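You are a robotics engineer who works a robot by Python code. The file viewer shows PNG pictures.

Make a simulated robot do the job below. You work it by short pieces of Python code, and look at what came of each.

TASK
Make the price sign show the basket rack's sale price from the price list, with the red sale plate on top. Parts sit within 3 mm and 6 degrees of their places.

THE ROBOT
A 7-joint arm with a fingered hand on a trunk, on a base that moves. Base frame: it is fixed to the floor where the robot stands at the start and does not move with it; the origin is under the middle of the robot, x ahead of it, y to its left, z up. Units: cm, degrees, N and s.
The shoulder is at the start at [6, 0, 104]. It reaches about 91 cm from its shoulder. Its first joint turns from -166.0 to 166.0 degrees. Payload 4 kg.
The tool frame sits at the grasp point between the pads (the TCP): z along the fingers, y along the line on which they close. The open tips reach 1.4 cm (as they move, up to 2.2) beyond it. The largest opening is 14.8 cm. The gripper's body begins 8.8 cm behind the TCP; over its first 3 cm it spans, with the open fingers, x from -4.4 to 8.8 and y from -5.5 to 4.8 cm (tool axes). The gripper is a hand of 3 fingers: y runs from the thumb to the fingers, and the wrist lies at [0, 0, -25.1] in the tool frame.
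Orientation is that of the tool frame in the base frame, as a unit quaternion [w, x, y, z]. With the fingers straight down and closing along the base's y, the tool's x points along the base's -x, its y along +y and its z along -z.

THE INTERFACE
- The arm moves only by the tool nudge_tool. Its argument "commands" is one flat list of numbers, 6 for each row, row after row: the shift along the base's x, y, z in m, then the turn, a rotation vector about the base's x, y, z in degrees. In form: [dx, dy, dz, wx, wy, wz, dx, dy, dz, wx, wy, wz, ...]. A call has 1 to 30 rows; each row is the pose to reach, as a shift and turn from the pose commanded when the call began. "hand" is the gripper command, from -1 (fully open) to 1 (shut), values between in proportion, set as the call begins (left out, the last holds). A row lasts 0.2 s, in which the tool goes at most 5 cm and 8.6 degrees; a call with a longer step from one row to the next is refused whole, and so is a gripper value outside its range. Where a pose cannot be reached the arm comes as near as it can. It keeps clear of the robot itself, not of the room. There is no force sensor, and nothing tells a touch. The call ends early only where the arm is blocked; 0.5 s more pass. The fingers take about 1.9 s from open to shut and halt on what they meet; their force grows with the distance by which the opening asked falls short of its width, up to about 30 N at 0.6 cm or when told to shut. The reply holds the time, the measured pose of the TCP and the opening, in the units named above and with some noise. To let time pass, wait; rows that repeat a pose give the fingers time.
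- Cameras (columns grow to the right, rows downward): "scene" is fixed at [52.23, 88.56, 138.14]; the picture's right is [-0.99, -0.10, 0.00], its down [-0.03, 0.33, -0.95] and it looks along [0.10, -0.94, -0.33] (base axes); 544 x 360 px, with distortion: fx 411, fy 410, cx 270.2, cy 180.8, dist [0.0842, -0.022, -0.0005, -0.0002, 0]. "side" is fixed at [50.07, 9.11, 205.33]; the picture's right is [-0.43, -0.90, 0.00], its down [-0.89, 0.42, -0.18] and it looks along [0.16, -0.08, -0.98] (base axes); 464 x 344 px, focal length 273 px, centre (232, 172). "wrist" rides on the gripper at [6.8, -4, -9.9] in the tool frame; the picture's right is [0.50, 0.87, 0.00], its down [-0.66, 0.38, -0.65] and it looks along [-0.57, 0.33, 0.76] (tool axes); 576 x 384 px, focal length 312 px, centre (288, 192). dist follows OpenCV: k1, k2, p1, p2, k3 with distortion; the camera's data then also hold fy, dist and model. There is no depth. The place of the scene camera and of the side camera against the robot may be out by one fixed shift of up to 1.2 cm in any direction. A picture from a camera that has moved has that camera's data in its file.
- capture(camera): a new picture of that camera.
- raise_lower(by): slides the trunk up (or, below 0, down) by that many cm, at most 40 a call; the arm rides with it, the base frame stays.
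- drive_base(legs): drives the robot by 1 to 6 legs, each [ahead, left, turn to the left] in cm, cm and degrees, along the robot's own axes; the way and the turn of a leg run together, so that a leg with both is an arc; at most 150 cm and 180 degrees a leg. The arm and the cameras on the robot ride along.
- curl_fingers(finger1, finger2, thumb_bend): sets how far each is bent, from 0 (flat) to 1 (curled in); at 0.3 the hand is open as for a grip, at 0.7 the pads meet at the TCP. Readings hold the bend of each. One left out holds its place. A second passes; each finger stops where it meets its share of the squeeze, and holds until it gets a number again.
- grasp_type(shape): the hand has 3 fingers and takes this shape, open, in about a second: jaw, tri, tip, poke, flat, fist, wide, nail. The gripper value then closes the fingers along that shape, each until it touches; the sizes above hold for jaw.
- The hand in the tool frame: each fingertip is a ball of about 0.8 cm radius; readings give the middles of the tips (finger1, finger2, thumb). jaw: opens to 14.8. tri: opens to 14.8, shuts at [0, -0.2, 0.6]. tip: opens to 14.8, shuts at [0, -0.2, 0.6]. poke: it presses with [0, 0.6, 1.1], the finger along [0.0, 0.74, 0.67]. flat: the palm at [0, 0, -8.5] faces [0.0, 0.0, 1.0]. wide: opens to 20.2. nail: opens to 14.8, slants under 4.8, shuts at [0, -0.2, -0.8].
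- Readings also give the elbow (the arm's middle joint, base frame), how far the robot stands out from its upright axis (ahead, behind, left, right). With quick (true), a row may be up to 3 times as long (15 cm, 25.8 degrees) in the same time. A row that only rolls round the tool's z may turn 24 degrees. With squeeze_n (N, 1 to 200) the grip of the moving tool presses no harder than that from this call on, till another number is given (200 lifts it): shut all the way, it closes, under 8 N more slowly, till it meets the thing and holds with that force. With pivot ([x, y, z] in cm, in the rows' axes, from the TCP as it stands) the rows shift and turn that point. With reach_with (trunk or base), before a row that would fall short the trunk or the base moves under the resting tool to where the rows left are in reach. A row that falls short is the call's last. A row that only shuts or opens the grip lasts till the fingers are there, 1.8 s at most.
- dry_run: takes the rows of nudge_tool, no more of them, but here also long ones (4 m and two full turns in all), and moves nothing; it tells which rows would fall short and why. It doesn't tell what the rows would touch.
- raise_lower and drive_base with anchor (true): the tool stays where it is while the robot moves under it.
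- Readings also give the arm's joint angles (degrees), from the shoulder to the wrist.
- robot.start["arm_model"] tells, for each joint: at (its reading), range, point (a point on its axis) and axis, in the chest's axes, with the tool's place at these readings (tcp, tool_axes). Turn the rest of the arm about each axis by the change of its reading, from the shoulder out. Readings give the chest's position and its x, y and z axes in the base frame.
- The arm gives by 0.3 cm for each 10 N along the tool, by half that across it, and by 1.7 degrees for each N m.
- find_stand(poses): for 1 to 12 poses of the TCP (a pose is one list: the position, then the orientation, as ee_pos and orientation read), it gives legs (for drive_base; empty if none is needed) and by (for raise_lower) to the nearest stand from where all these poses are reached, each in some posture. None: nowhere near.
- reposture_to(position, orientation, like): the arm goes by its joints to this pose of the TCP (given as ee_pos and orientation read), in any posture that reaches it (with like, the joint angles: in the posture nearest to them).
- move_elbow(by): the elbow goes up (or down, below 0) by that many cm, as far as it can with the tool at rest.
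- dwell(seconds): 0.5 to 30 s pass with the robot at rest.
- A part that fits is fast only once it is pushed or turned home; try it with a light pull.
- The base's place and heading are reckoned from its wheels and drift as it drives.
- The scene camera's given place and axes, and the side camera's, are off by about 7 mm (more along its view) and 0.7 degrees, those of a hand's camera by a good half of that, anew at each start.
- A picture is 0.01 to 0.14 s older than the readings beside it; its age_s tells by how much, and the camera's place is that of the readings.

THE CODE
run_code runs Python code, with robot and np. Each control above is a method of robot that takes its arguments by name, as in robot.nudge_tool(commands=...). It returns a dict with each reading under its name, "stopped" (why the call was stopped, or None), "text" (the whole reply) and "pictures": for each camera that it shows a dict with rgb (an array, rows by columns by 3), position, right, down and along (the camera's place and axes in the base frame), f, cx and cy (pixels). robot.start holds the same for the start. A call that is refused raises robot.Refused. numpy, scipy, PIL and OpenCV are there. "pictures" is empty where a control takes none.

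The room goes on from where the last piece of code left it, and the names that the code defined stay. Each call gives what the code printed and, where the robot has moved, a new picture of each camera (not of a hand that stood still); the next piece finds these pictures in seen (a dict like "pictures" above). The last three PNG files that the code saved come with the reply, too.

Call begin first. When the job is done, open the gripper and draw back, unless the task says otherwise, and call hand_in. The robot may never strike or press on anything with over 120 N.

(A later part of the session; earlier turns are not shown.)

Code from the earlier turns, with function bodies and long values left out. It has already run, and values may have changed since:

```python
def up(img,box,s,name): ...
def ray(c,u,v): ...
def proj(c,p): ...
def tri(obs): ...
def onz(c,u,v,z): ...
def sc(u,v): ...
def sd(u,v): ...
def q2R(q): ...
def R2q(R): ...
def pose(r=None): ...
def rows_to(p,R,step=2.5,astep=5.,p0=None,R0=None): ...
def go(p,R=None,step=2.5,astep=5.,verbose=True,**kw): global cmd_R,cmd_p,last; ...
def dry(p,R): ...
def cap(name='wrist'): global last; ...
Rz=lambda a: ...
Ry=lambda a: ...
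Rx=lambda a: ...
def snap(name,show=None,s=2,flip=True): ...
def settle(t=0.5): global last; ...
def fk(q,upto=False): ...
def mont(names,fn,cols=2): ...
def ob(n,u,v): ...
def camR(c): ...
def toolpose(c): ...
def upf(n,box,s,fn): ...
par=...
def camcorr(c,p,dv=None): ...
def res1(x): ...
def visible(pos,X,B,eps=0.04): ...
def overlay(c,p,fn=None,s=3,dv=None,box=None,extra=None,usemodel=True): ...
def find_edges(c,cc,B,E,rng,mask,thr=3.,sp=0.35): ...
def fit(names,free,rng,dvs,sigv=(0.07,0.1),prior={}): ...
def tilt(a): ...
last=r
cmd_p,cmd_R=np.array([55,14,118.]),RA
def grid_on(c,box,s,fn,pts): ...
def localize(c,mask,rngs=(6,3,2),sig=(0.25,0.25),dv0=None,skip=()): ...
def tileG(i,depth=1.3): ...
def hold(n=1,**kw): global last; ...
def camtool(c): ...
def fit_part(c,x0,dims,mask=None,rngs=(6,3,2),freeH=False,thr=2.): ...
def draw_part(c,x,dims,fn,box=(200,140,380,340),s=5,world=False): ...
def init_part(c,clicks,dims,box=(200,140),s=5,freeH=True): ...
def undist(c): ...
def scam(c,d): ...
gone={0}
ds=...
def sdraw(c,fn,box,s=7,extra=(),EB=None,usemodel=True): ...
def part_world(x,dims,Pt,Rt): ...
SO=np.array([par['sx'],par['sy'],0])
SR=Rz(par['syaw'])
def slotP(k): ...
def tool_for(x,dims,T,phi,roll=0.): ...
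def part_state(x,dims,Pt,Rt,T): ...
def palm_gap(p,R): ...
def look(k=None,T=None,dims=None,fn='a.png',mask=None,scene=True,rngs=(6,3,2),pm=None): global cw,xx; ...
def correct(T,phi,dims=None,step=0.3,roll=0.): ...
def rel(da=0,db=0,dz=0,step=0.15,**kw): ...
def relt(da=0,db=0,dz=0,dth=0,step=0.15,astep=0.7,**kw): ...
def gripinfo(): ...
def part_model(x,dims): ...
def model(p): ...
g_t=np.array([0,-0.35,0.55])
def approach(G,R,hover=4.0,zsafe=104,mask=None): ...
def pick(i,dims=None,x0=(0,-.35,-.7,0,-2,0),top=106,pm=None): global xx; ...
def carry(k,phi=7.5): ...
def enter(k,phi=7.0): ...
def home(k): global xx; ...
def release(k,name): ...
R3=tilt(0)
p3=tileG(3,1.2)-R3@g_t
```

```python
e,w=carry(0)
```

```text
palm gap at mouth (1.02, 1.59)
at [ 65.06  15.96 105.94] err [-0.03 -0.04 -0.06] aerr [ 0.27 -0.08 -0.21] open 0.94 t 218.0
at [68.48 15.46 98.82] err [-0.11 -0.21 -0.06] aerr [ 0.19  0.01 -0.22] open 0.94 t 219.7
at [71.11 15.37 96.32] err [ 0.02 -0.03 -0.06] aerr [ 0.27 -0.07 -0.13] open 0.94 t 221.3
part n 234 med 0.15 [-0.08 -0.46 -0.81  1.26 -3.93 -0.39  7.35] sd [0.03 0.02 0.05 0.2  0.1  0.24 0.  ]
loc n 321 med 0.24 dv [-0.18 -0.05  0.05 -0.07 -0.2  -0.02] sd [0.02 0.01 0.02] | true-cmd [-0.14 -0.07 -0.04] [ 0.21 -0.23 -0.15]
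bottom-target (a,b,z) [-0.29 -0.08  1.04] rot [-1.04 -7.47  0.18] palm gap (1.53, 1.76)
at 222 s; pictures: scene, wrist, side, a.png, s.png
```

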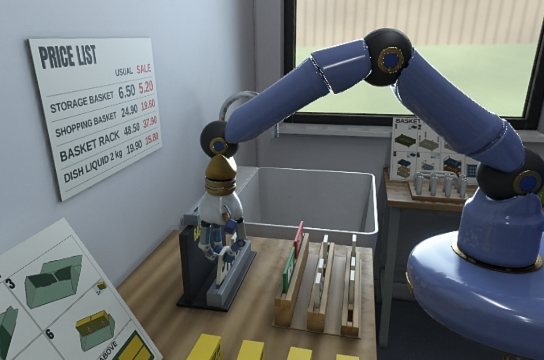

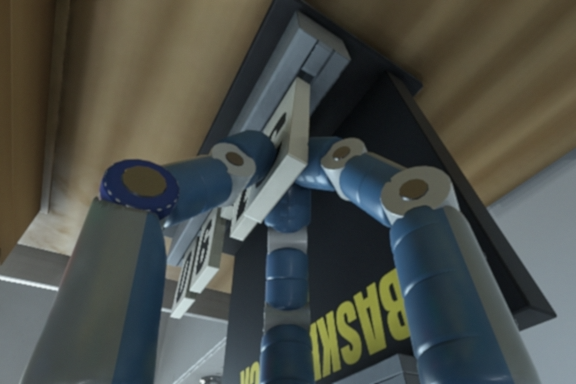

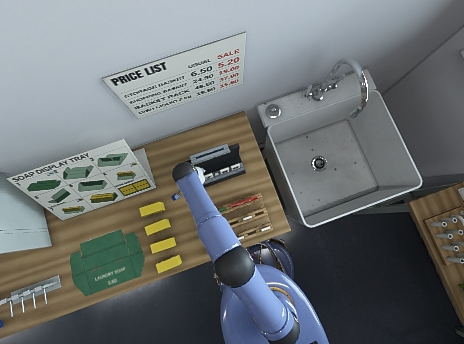

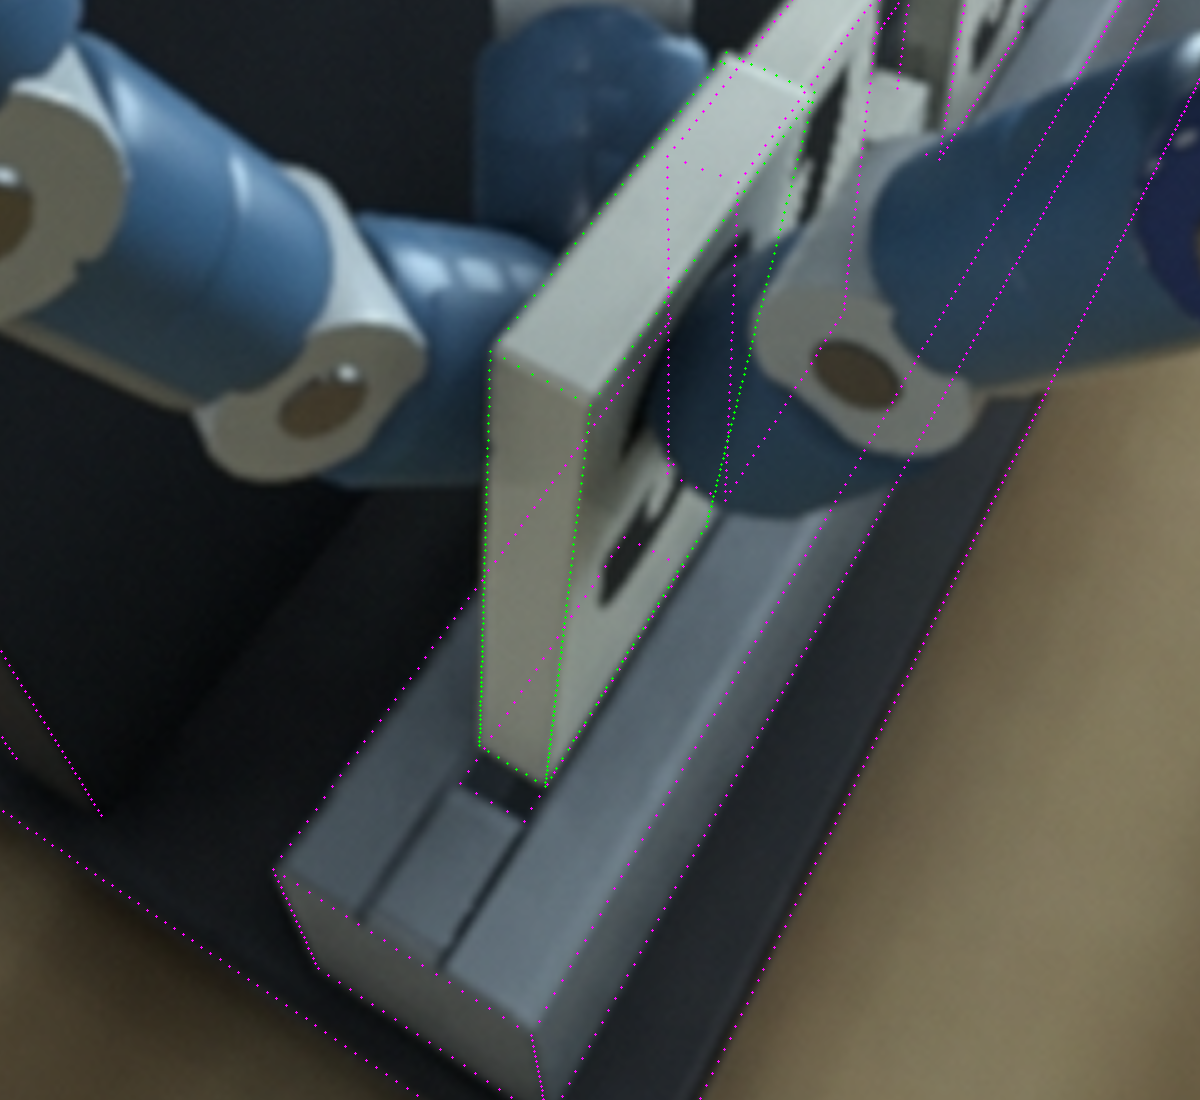

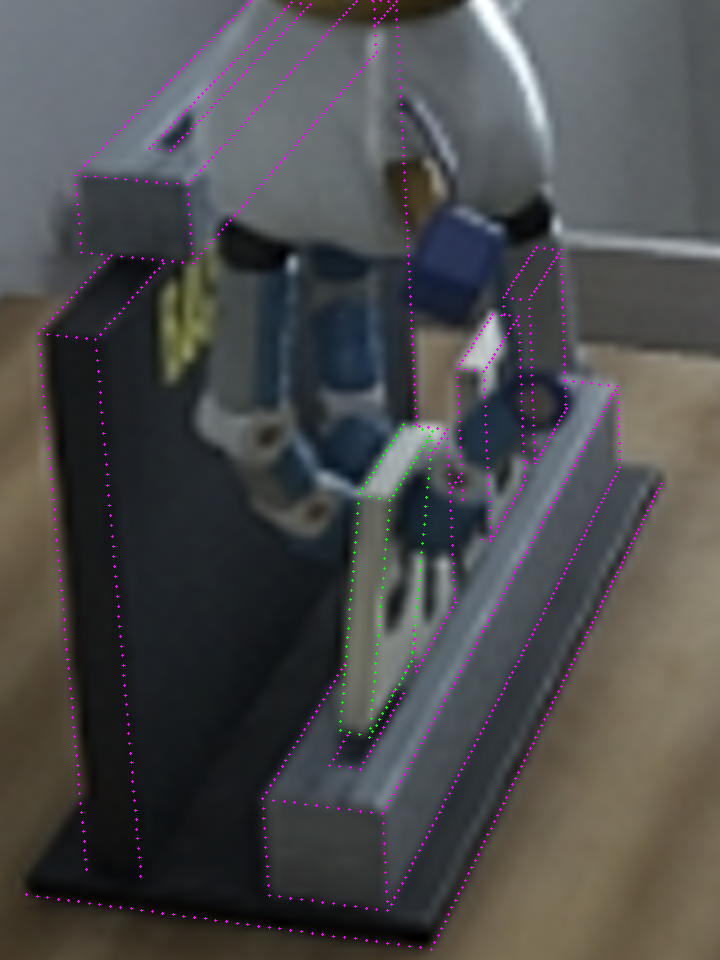

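```python
e,w=enter(0)
```

```text
at [71.38 15.33 95.58] err [ 0.01  0.   -0.02] aerr [-0.07 -0.07 -0.09] open 0.94 t 222.9
part n 233 med 0.14 [-0.08 -0.46 -0.8   1.2  -3.93 -0.39  7.35] sd [0.03 0.02 0.05 0.2  0.1  0.24 0.  ]
loc n 305 med 0.24 dv [-0.19  0.07 -0.04 -0.09 -0.16  0.1 ] sd [0.02 0.01 0.02] | true-cmd [-0.13 -0.02 -0.06] [-0.19 -0.26 -0.04]
bottom-target (a,b,z) [-0.03 -0.01  0.23] rot [-0.45 -7.04  0.14] palm gap (0.79, 1.4)
at [71.49 15.41 94.93] err [0.05 0.09 0.06] aerr [-0.07 -0.07 -0.09] open 0.94 t 224.9
part n 177 med 0.19 [-0.08 -0.48 -0.85  3.46 -2.63 -0.48  7.35] sd [0.05 0.03 0.07 0.64 0.4  0.38 0.  ]
loc n 299 med 0.21 dv [-0.12 -0.01  0.02 -0.13 -0.16  0.06] sd [0.02 0.01 0.03] | true-cmd [-0.14 -0.01 -0.11] [-0.2  -0.28 -0.04]
bottom-target (a,b,z) [-0.15  0.29 -0.51] rot [ 1.8  -5.75  0.09] palm gap (0.73, 1.34)
grip [-0.67  8.48 94.3 ] top [-0.89  8.43 95.59] hand tilt 3.1 [[0.59, 0.54, 0.54], [-0.88, 0.47, 0.41], [-0.02, -1.34, 0.56]]
at 225 s; pictures: scene, wrist, side, a.png, s.png
```

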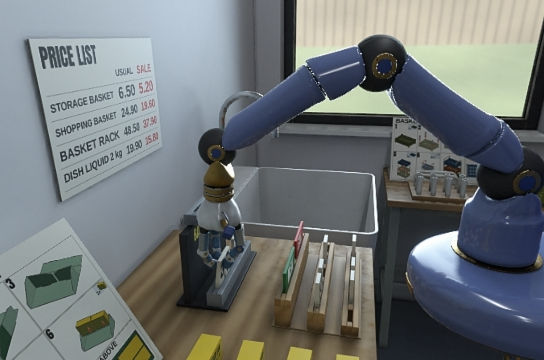

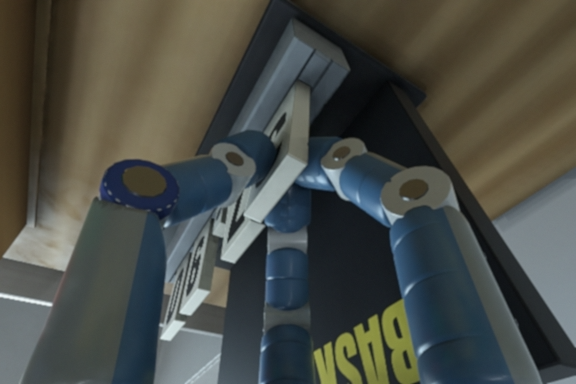

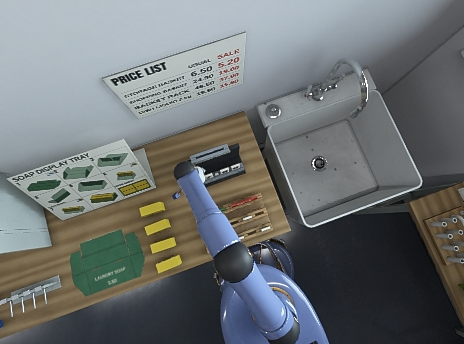

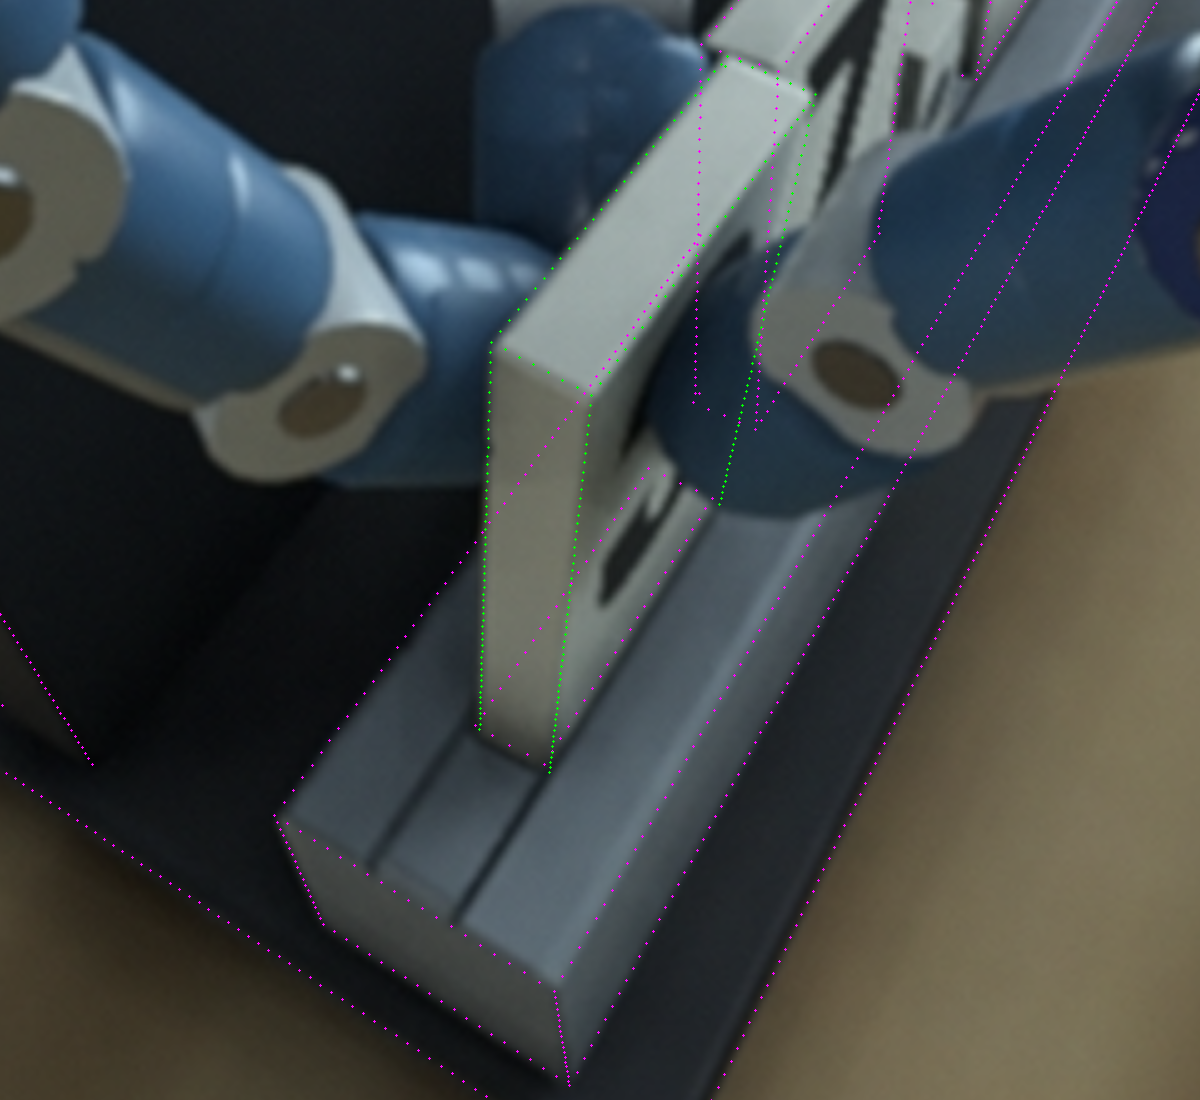

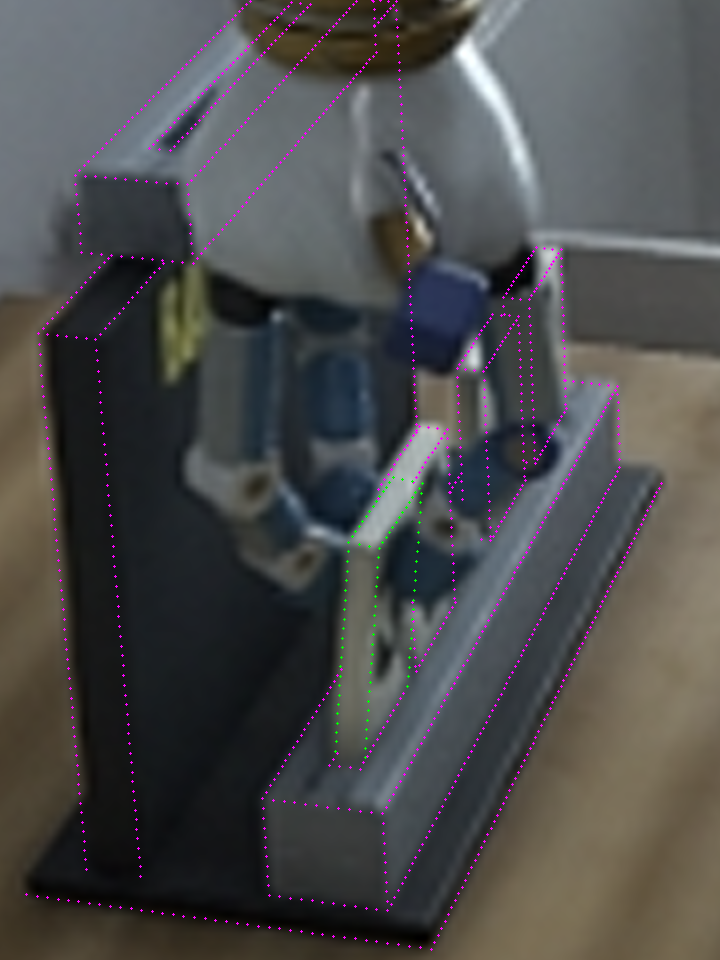

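```python
home(0)
```

```text
at [71.56 15.25 94.37] err [-0.05 -0.05 -0.01] aerr [-0.18  0.12 -0.07] open 0.93 t 226.4
at [71.98 15.23 93.8 ] err [-0.15 -0.02  0.14] aerr [-0.05 -0.06 -0.11] open 0.9 t 227.9
part n 139 med 0.14 [-0.04 -0.04 -0.88  1.47  9.51 -0.33  7.35] sd [0.05 0.03 0.07 0.61 0.71 0.39 0.  ]
loc n 155 med 0.37 dv [-0.04 -0.1  -0.06 -0.03  0.23  0.16] sd [0.02 0.01 0.04] | true-cmd [-0.03 -0.15 -0.06] [-0.18 -0.03  0.14]
bottom-target (a,b,z) [ 0.16 -0.06 -1.68] rot [-0.23  0.77  0.2 ] palm gap (0.72, 1.42)
grip [ 0.17  8.33 93.11] top [ 0.25  8.34 94.46] hand tilt 8.7 [[0.75, 0.71, 0.5], [-0.64, 0.7, 0.51], [0.02, -1.34, 0.59]]
at 228 s; pictures: scene, wrist, side, a.png, s.png
```

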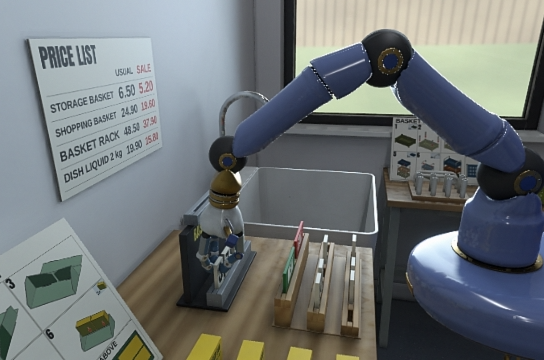

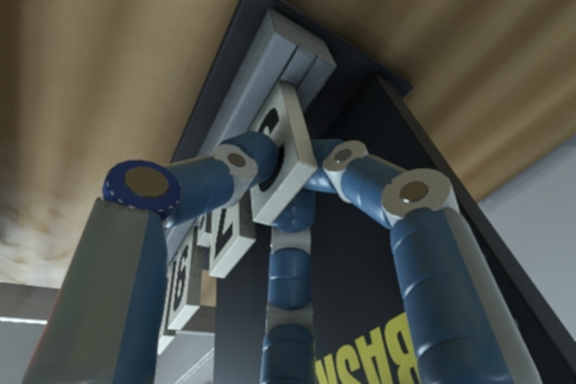

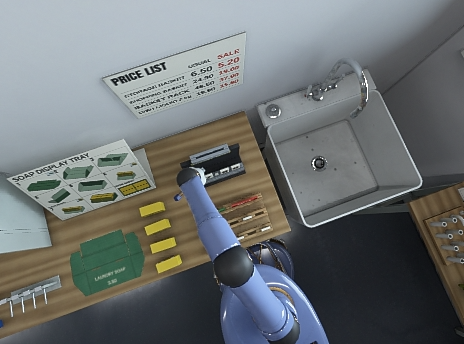

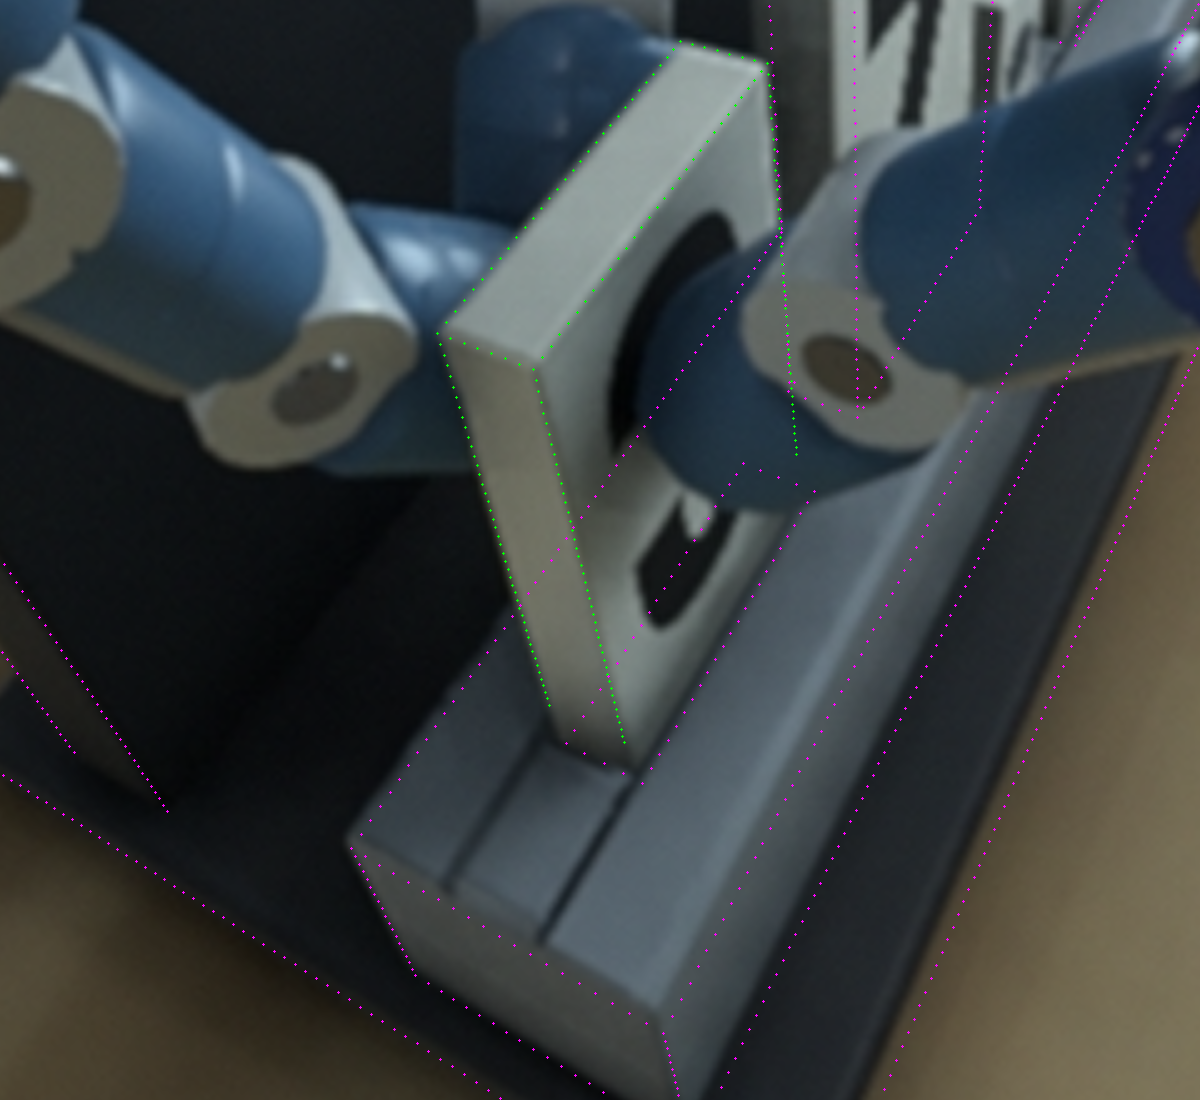

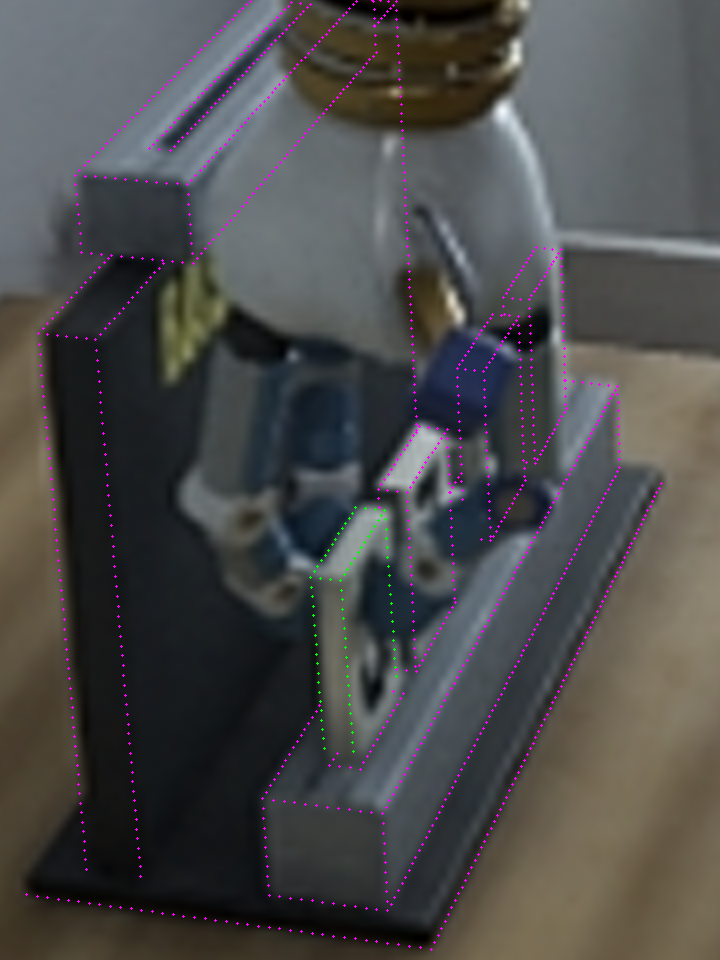

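```python
release(0,'P3')
```

```text
at [72.09 15.34 93.69] err [-0.04  0.09  0.18] aerr [-0.06 -0.22 -0.11] open 0.9 t 229.0
at [72.15 15.25 93.82] err [0.02 0.   0.01] aerr [-0.13 -0.14 -0.11] open 0.89 t 229.5
open 3.29 [[2.14, 1.2, 0.59], [-2.08, 1.27, 0.64], [-0.03, -2.59, 0.56]] [0.61, 0.61, 0.61] None
at [72.02 15.38 97.55] err [-0.11  0.13 -0.06] aerr [-0.06 -0.22 -0.11] open 3.29 t 233.0
at [ 69.21  15.51 100.59] err [ 0.07 -0.06 -0.02] aerr [-0.13 -0.14 -0.11] open 3.29 t 234.4
loc n 447 med 0.28 dv [-0.21  0.02  0.03  0.05 -0.06 -0.09] sd [0.02 0.02 0.02] | true-cmd [-0.05 -0.13 -0.09] [-0.09 -0.11 -0.04]
at 235 s; pictures: scene, wrist, side, a.png
```

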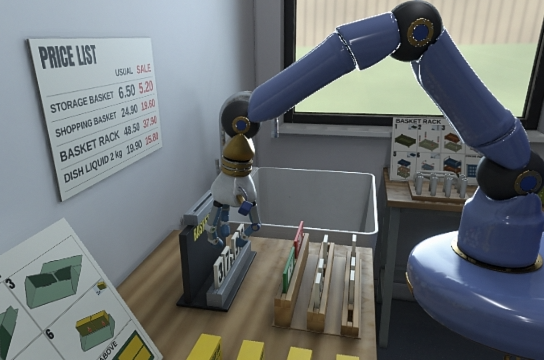

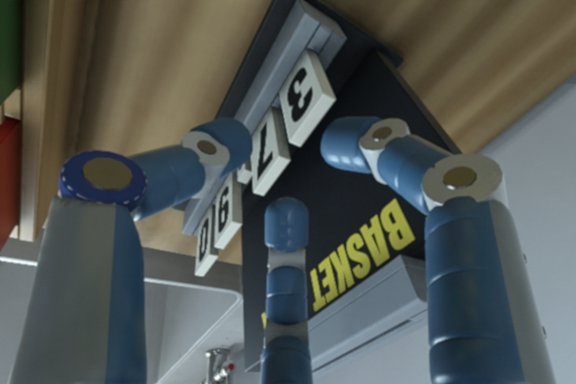

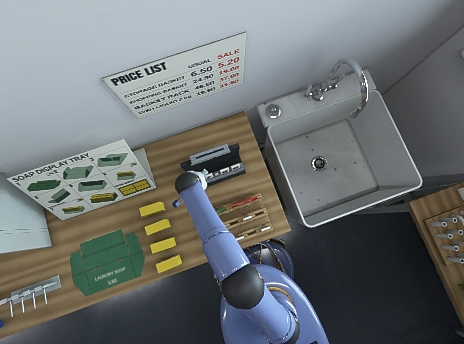

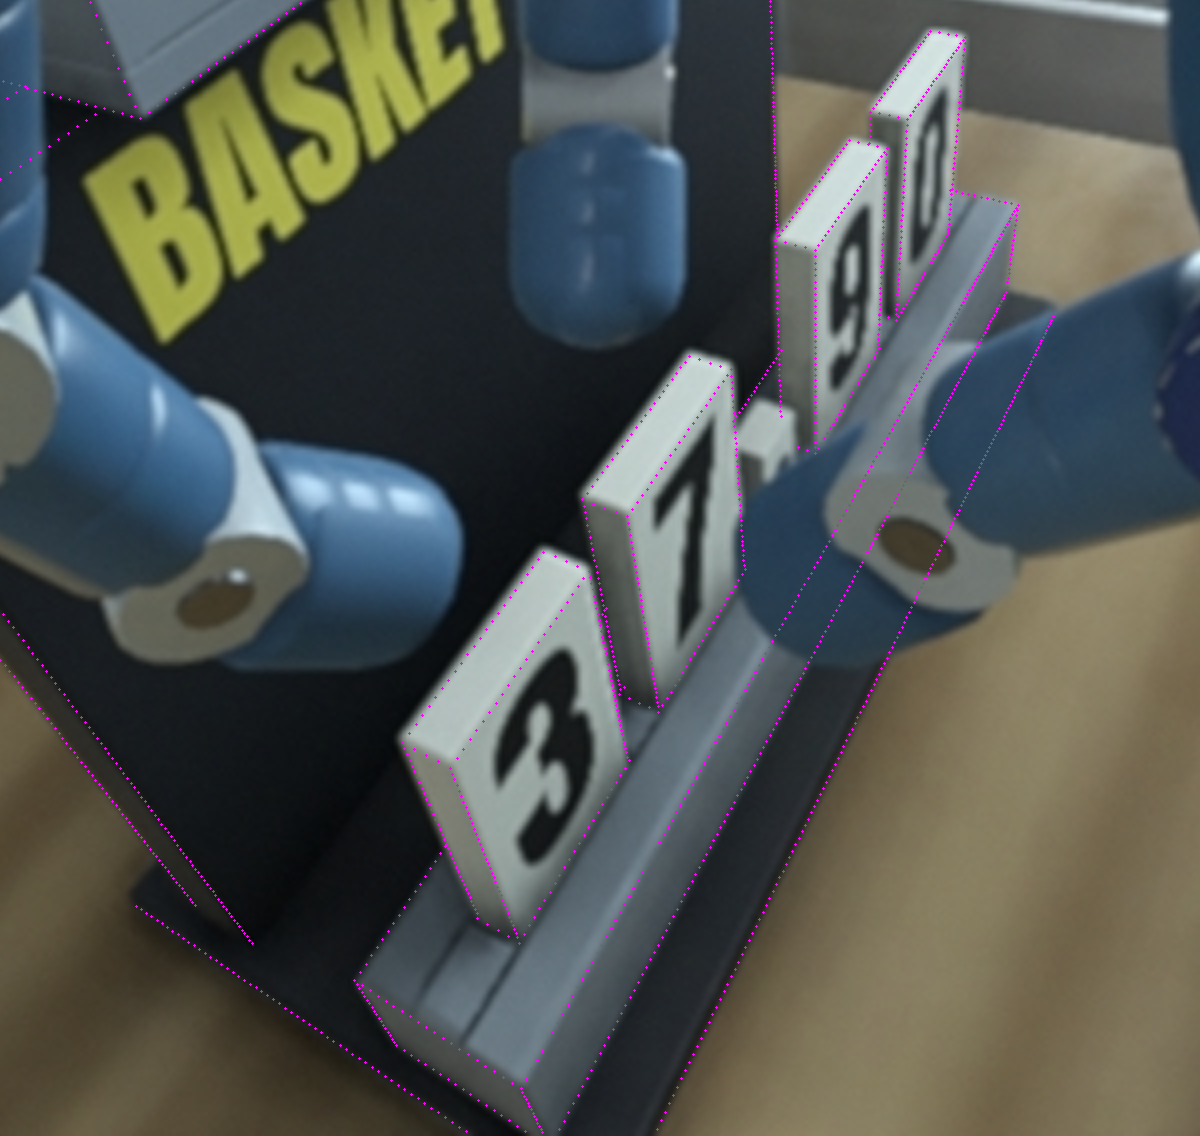

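```python
topP=SO+SR@np.array([par['hs'],0,par['zh']]); print(topP)
for th in (0,-2,-4): print(th,dry(topP+[0.3,0,7.0],tilt(th)).split('\n')[0])
approach(np.array([par['xR'],par['yR'],par['zp3']-1.2]),tilt(0))
```

```text
[ 76.75   6.2  104.12]
0 every row is in reach
-2 would fall short: row 1 (row 1: the arm is stretched; short by 0.4 cm and 0.0 degrees; no clear posture reaches the last pose from here; it does with the base 10.0 cm ahead and 0.0 to the left; it does with the tool turned by [-2.0, -15.0, 0.0] degrees about the base axes; with reach_with the robot looks for a place from which the rows are in reach)
-4 would fall short: row 1 (row 1: the arm is stretched; short by 1.2 cm and 1.0 degrees; no clear posture reaches the last pose from here; it does with the base 10.0 cm ahead and 0.0 to the left; it does with the tool turned by [-2.0, -15.0, 0.0] degrees about the base axes; with reach_with the robot looks for a place from which the rows are in reach)
at [ 69.26  15.59 104.02] err [0.12 0.02 0.02] aerr [-0.06 -0.22 -0.11] open 3.29 t 235.8
at [ 55.51   1.79 104.15] err [-0.02  0.09  0.15] aerr [0.25 0.07 0.29] open 3.66 t 237.8
at [55.49  1.74 98.94] err [-0.04  0.04 -0.07] aerr [0.17 0.15 0.2 ] open 3.66 t 239.1
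loc n 275 med 0.24 dv [-0.22  0.11  0.03  0.12 -0.06  0.02] sd [0.01 0.02 0.01] | true-cmd [-0.11  0.08 -0.06] [0.21 0.15 0.23]
at [55.55  1.64 95.01] err [-0.08  0.03 -0.06] aerr [0.17 0.15 0.2 ] open 3.66 t 240.9
loc n 194 med 0.21 dv [-0.13  0.03 -0.04  0.01 -0.11  0.03] sd [0.01 0.01 0.01] | true-cmd [-0.13  0.06 -0.07] [0.24 0.11 0.24]
left [0.02 0.02 0.01]
[7.8, 26.1, -4.7, 114.3, 3.5, 39.9, -8.6]
at 241 s; pictures: scene, wrist, side, a.png
```

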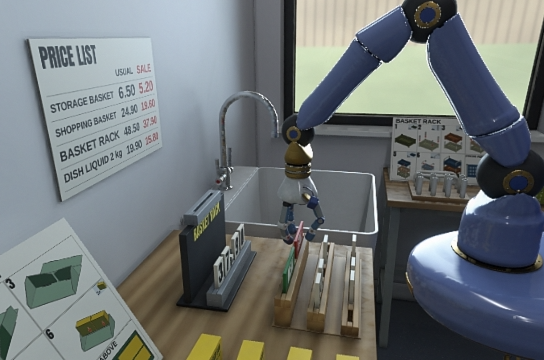

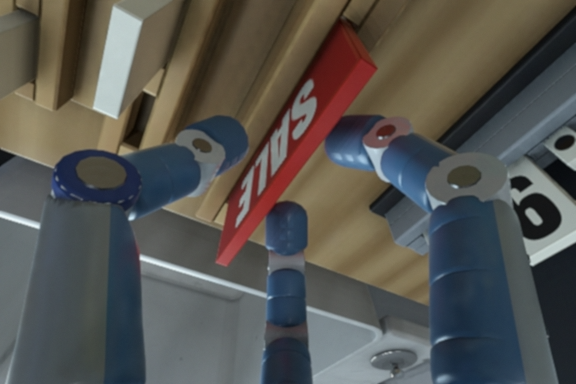

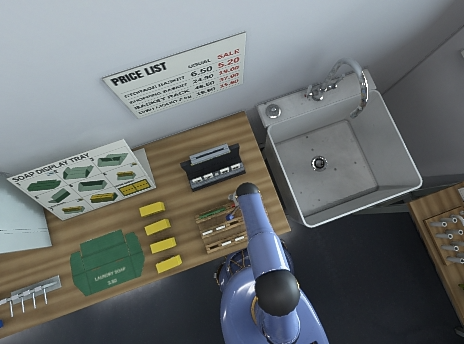

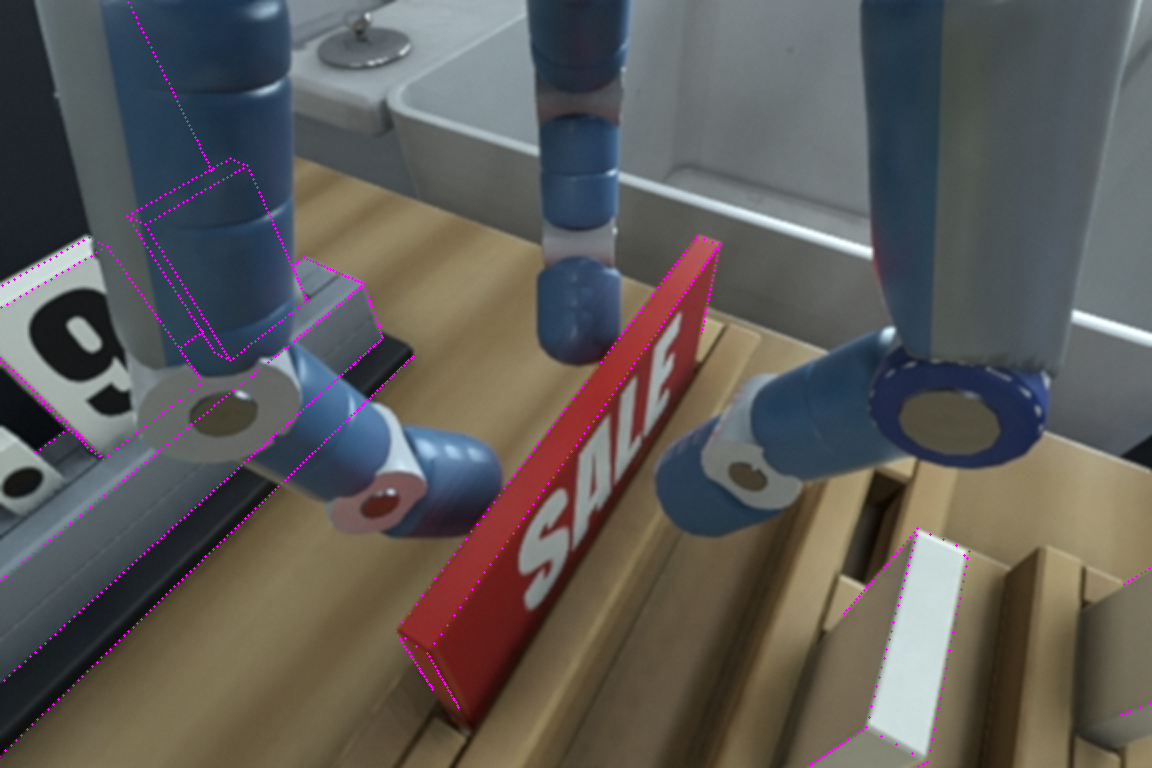

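```python
PD=(0.30,5.47,5.5)
hold(1,hand=1,squeeze_n=8); settle(1.0); print(last['opening'],last['fingertips'])
rel(0,0,2.4,step=0.3); rel(0,0,2.0,step=0.6); gone.add('R')
go([cmd_p[0],cmd_p[1],104],cmd_R,step=1.2); settle(0.6)
cp1=cap(); print(last['opening'],last['fingertips'])
upf(cp1,(170,90,380,384),4,'a.png')
```

```text
open 0.73 [[1.04, 0.58, 0.55], [-0.76, 0.47, 0.69], [0.01, -1.38, 0.6]] [0.68, 0.69, 0.67] None
0.68 [[0.69, 0.45, 0.51], [-0.57, 0.48, 0.45], [0.0, -1.22, 0.65]]
at [55.66  1.56 97.5 ] err [ 0.03 -0.05  0.03] aerr [0.17 0.15 0.2 ] open 0.68 t 246.0
at [55.56  1.56 99.36] err [-0.07 -0.05 -0.11] aerr [0.09 0.08 0.2 ] open 0.68 t 247.3
at [ 55.67   1.65 104.  ] err [0.04 0.04 0.  ] aerr [0.09 0.08 0.2 ] open 0.68 t 248.5
0.68 [[0.54, 0.46, 0.49], [-0.57, 0.48, 0.45], [0.0, -1.22, 0.65]]
at 249 s; pictures: scene, wrist, side, a.png
```

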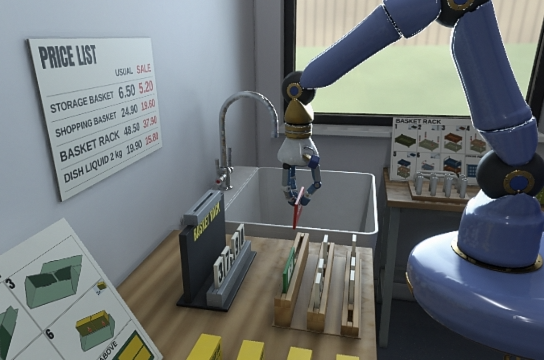

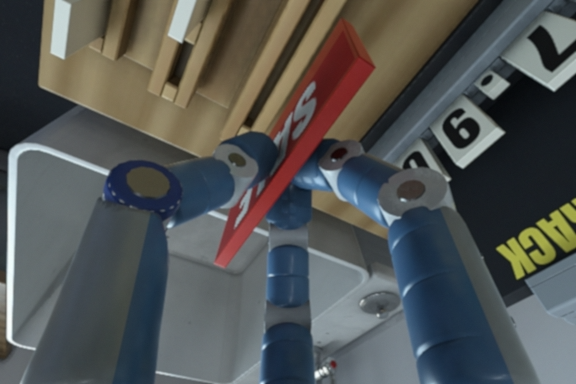

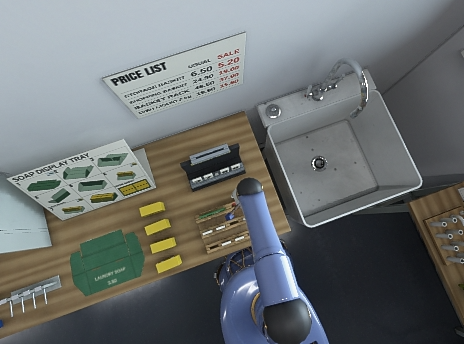

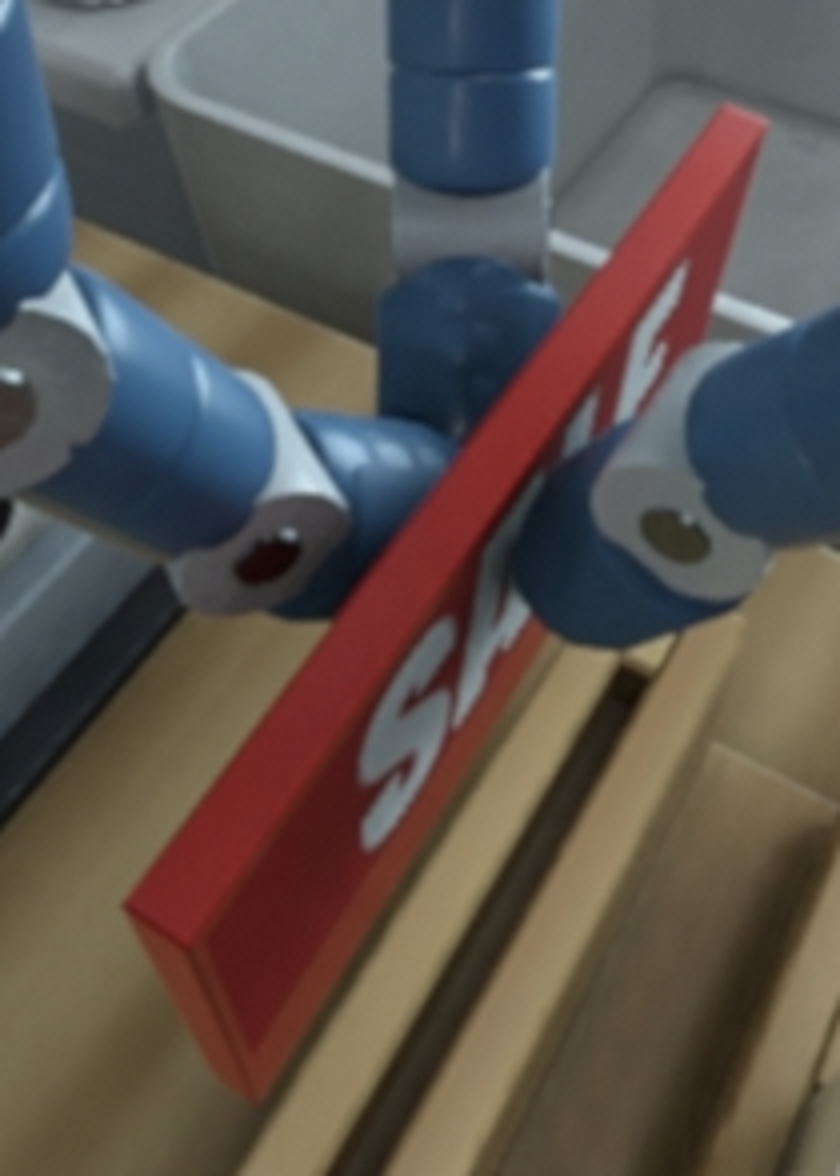

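```python
x=init_part(cp1,[((1,1,0),(125,905)),((-1,1,0),(190,950)),((1,-1,0),(722,103)),((-1,-1,0),(770,123)),((1,1,1),(212,1072)),((-1,1,1),(258,1105))],PD,box=(170,90),s=4);print(x)
xx=fit_part(cp1,x,(0.3,5.47,x[6]),freeH=True,rngs=(4,3,2)); draw_part(cp1,xx,(0.3,5.47,xx[6]),'a.png',box=(170,90,380,384),s=4)
go([55,10,112],cmd_R,step=1.5); go([52,40,119],cmd_R,step=2); settle(0.7)
c3=cap();cs3=cap('scene')
xx=fit_part(c3,xx,(0.3,5.47,xx[6]),freeH=True); draw_part(c3,xx,(0.3,5.47,xx[6]),'b.png',box=(170,90,380,384),s=4)
PB,PE=part_world(xx,(0.3,5.47,xx[6]),*toolpose(c3))
cs3['und']=undist(cs3);u,v=proj(scam(cs3,ds),cmd_p)[0].astype(int)
sdraw(cs3,'c.png',(u-40,v-35,u+40,v+65),10,PE,PB,False)
```

```text
[-0.01 -0.46 -0.8  -0.12 -3.79  0.12  5.63]
part n 278 med 0.18 [ 0.01 -0.43 -0.76 -1.22 -5.01 -0.27  6.77] sd [0.01 0.01 0.03 0.19 0.32 0.11 0.27]
at [ 54.99   9.97 111.98] err [-0.01 -0.03 -0.02] aerr [ 0.16 -0.01  0.2 ] open 0.68 t 251.2
at [ 52.01  39.99 118.85] err [ 0.01 -0.01 -0.15] aerr [0.09 0.08 0.2 ] open 0.68 t 254.9
part n 286 med 0.20 [-0.01 -0.42 -0.71 -1.4  -6.63 -0.44  7.69] sd [0.01 0.01 0.03 0.23 0.43 0.11 0.48]
at 256 s; pictures: scene, wrist, side, a.png, b.png, c.png
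```

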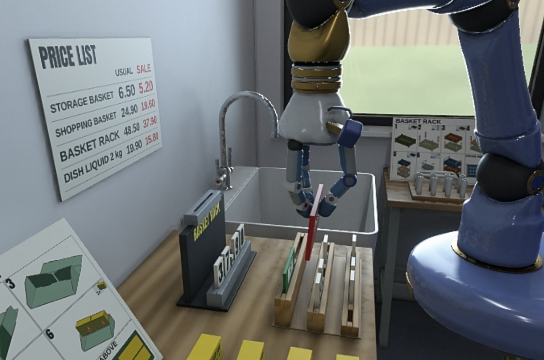

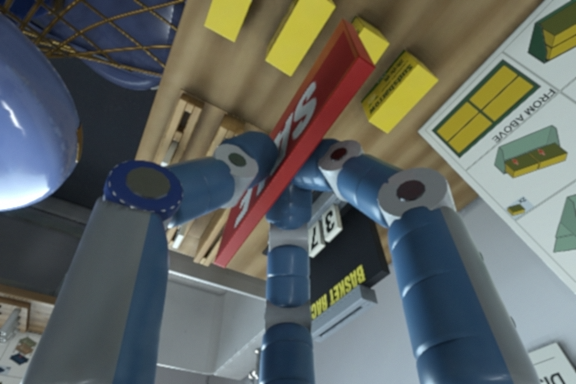

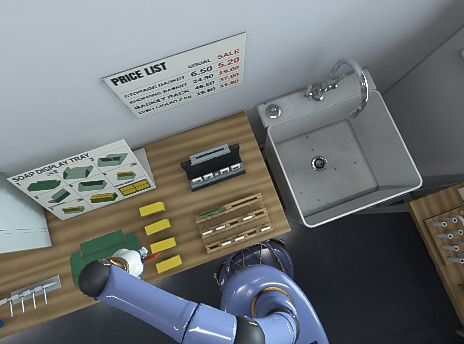

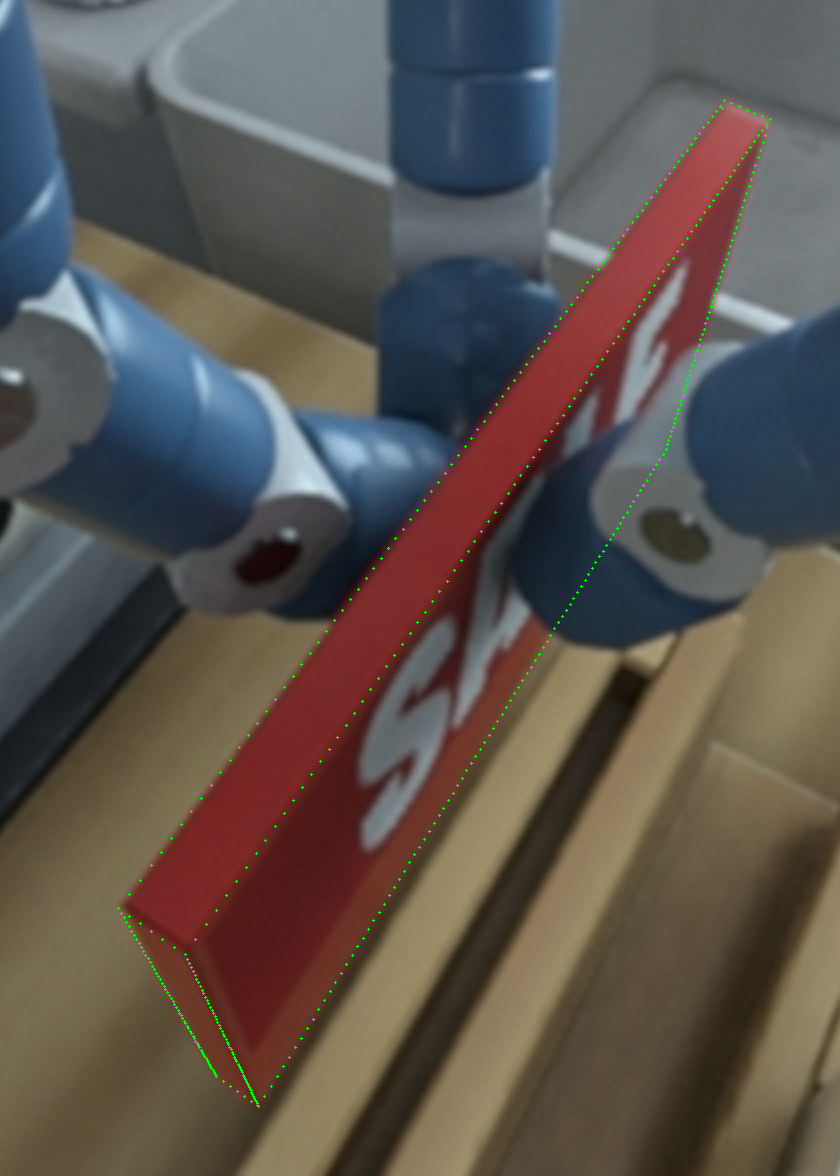

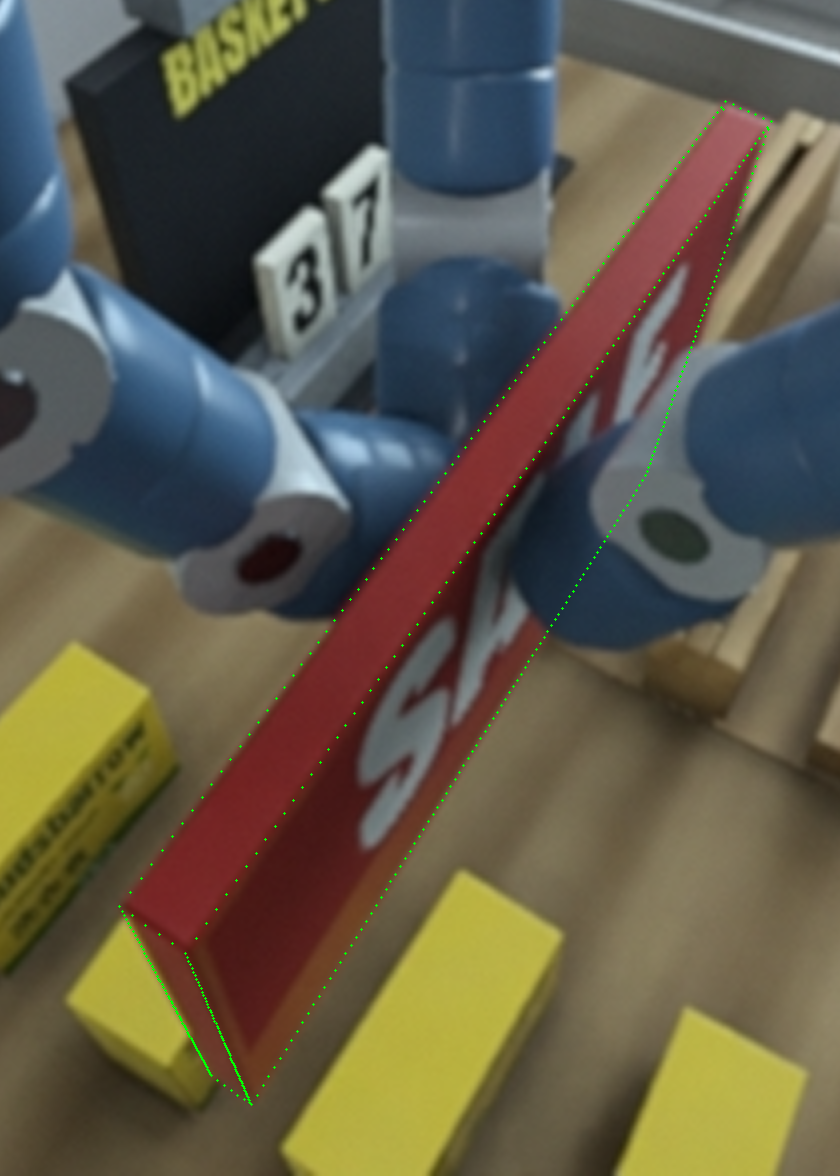

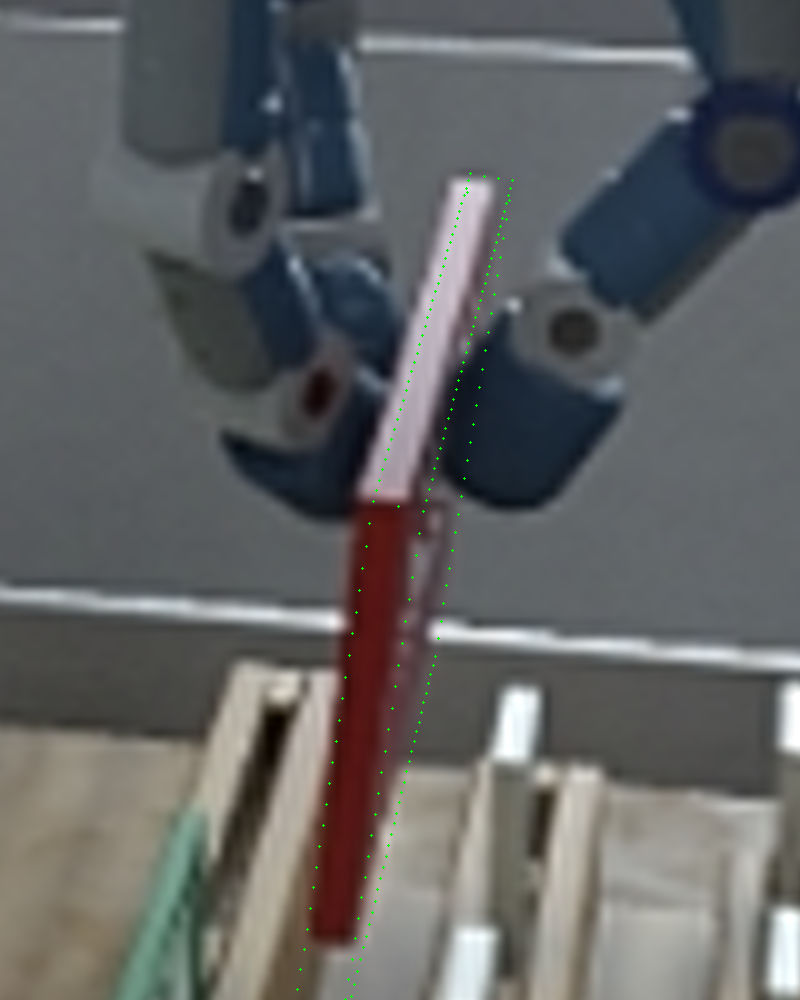

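```python
Pt,Rt=toolpose(c3); _,_,Rp=part_model(xx,PD); cc=scam(cs3,ds)
f=lambda H:(proj(cc,Pt+Rt@(xx[:3]+Rp@np.array([0,5.47,-H])))[0]+.5-[u-40,v-35])*10-.5
for H in (0,5.5,6,6.5): print(H,f(H),f(H)[1]-f(0)[1])
H=float(np.interp(445,[f(h)[1]-f(0)[1] for h in (5,6,7)],[5,6,7])); print(H)
PD=(0.3,5.47,round(H,2))
x0=np.r_[xx[:3],0,-4,0]
xx=fit_part(c3,x0,PD); draw_part(c3,xx,PD,'b.png',box=(170,90,380,384),s=4)
PB,PE=part_world(xx,PD,*toolpose(c3)); sdraw(cs3,'c.png',(u-40,v-35,u+40,v+65),10,PE,PB,False)
```

```text
0 [397.7  505.75] 0.0
5.5 [335.26 904.45] 398.70377630512223
6 [329.84 939.08] 433.33456407669473
6.5 [324.45 973.46] 467.7091282646131
6.170308931337575
part n 264 med 0.19 [ 0.02 -0.43 -0.74 -0.65 -4.9  -0.17  6.17] sd [0.01 0.02 0.05 0.15 0.12 0.08 0.  ]
at 256 s; pictures: b.png, c.png
```

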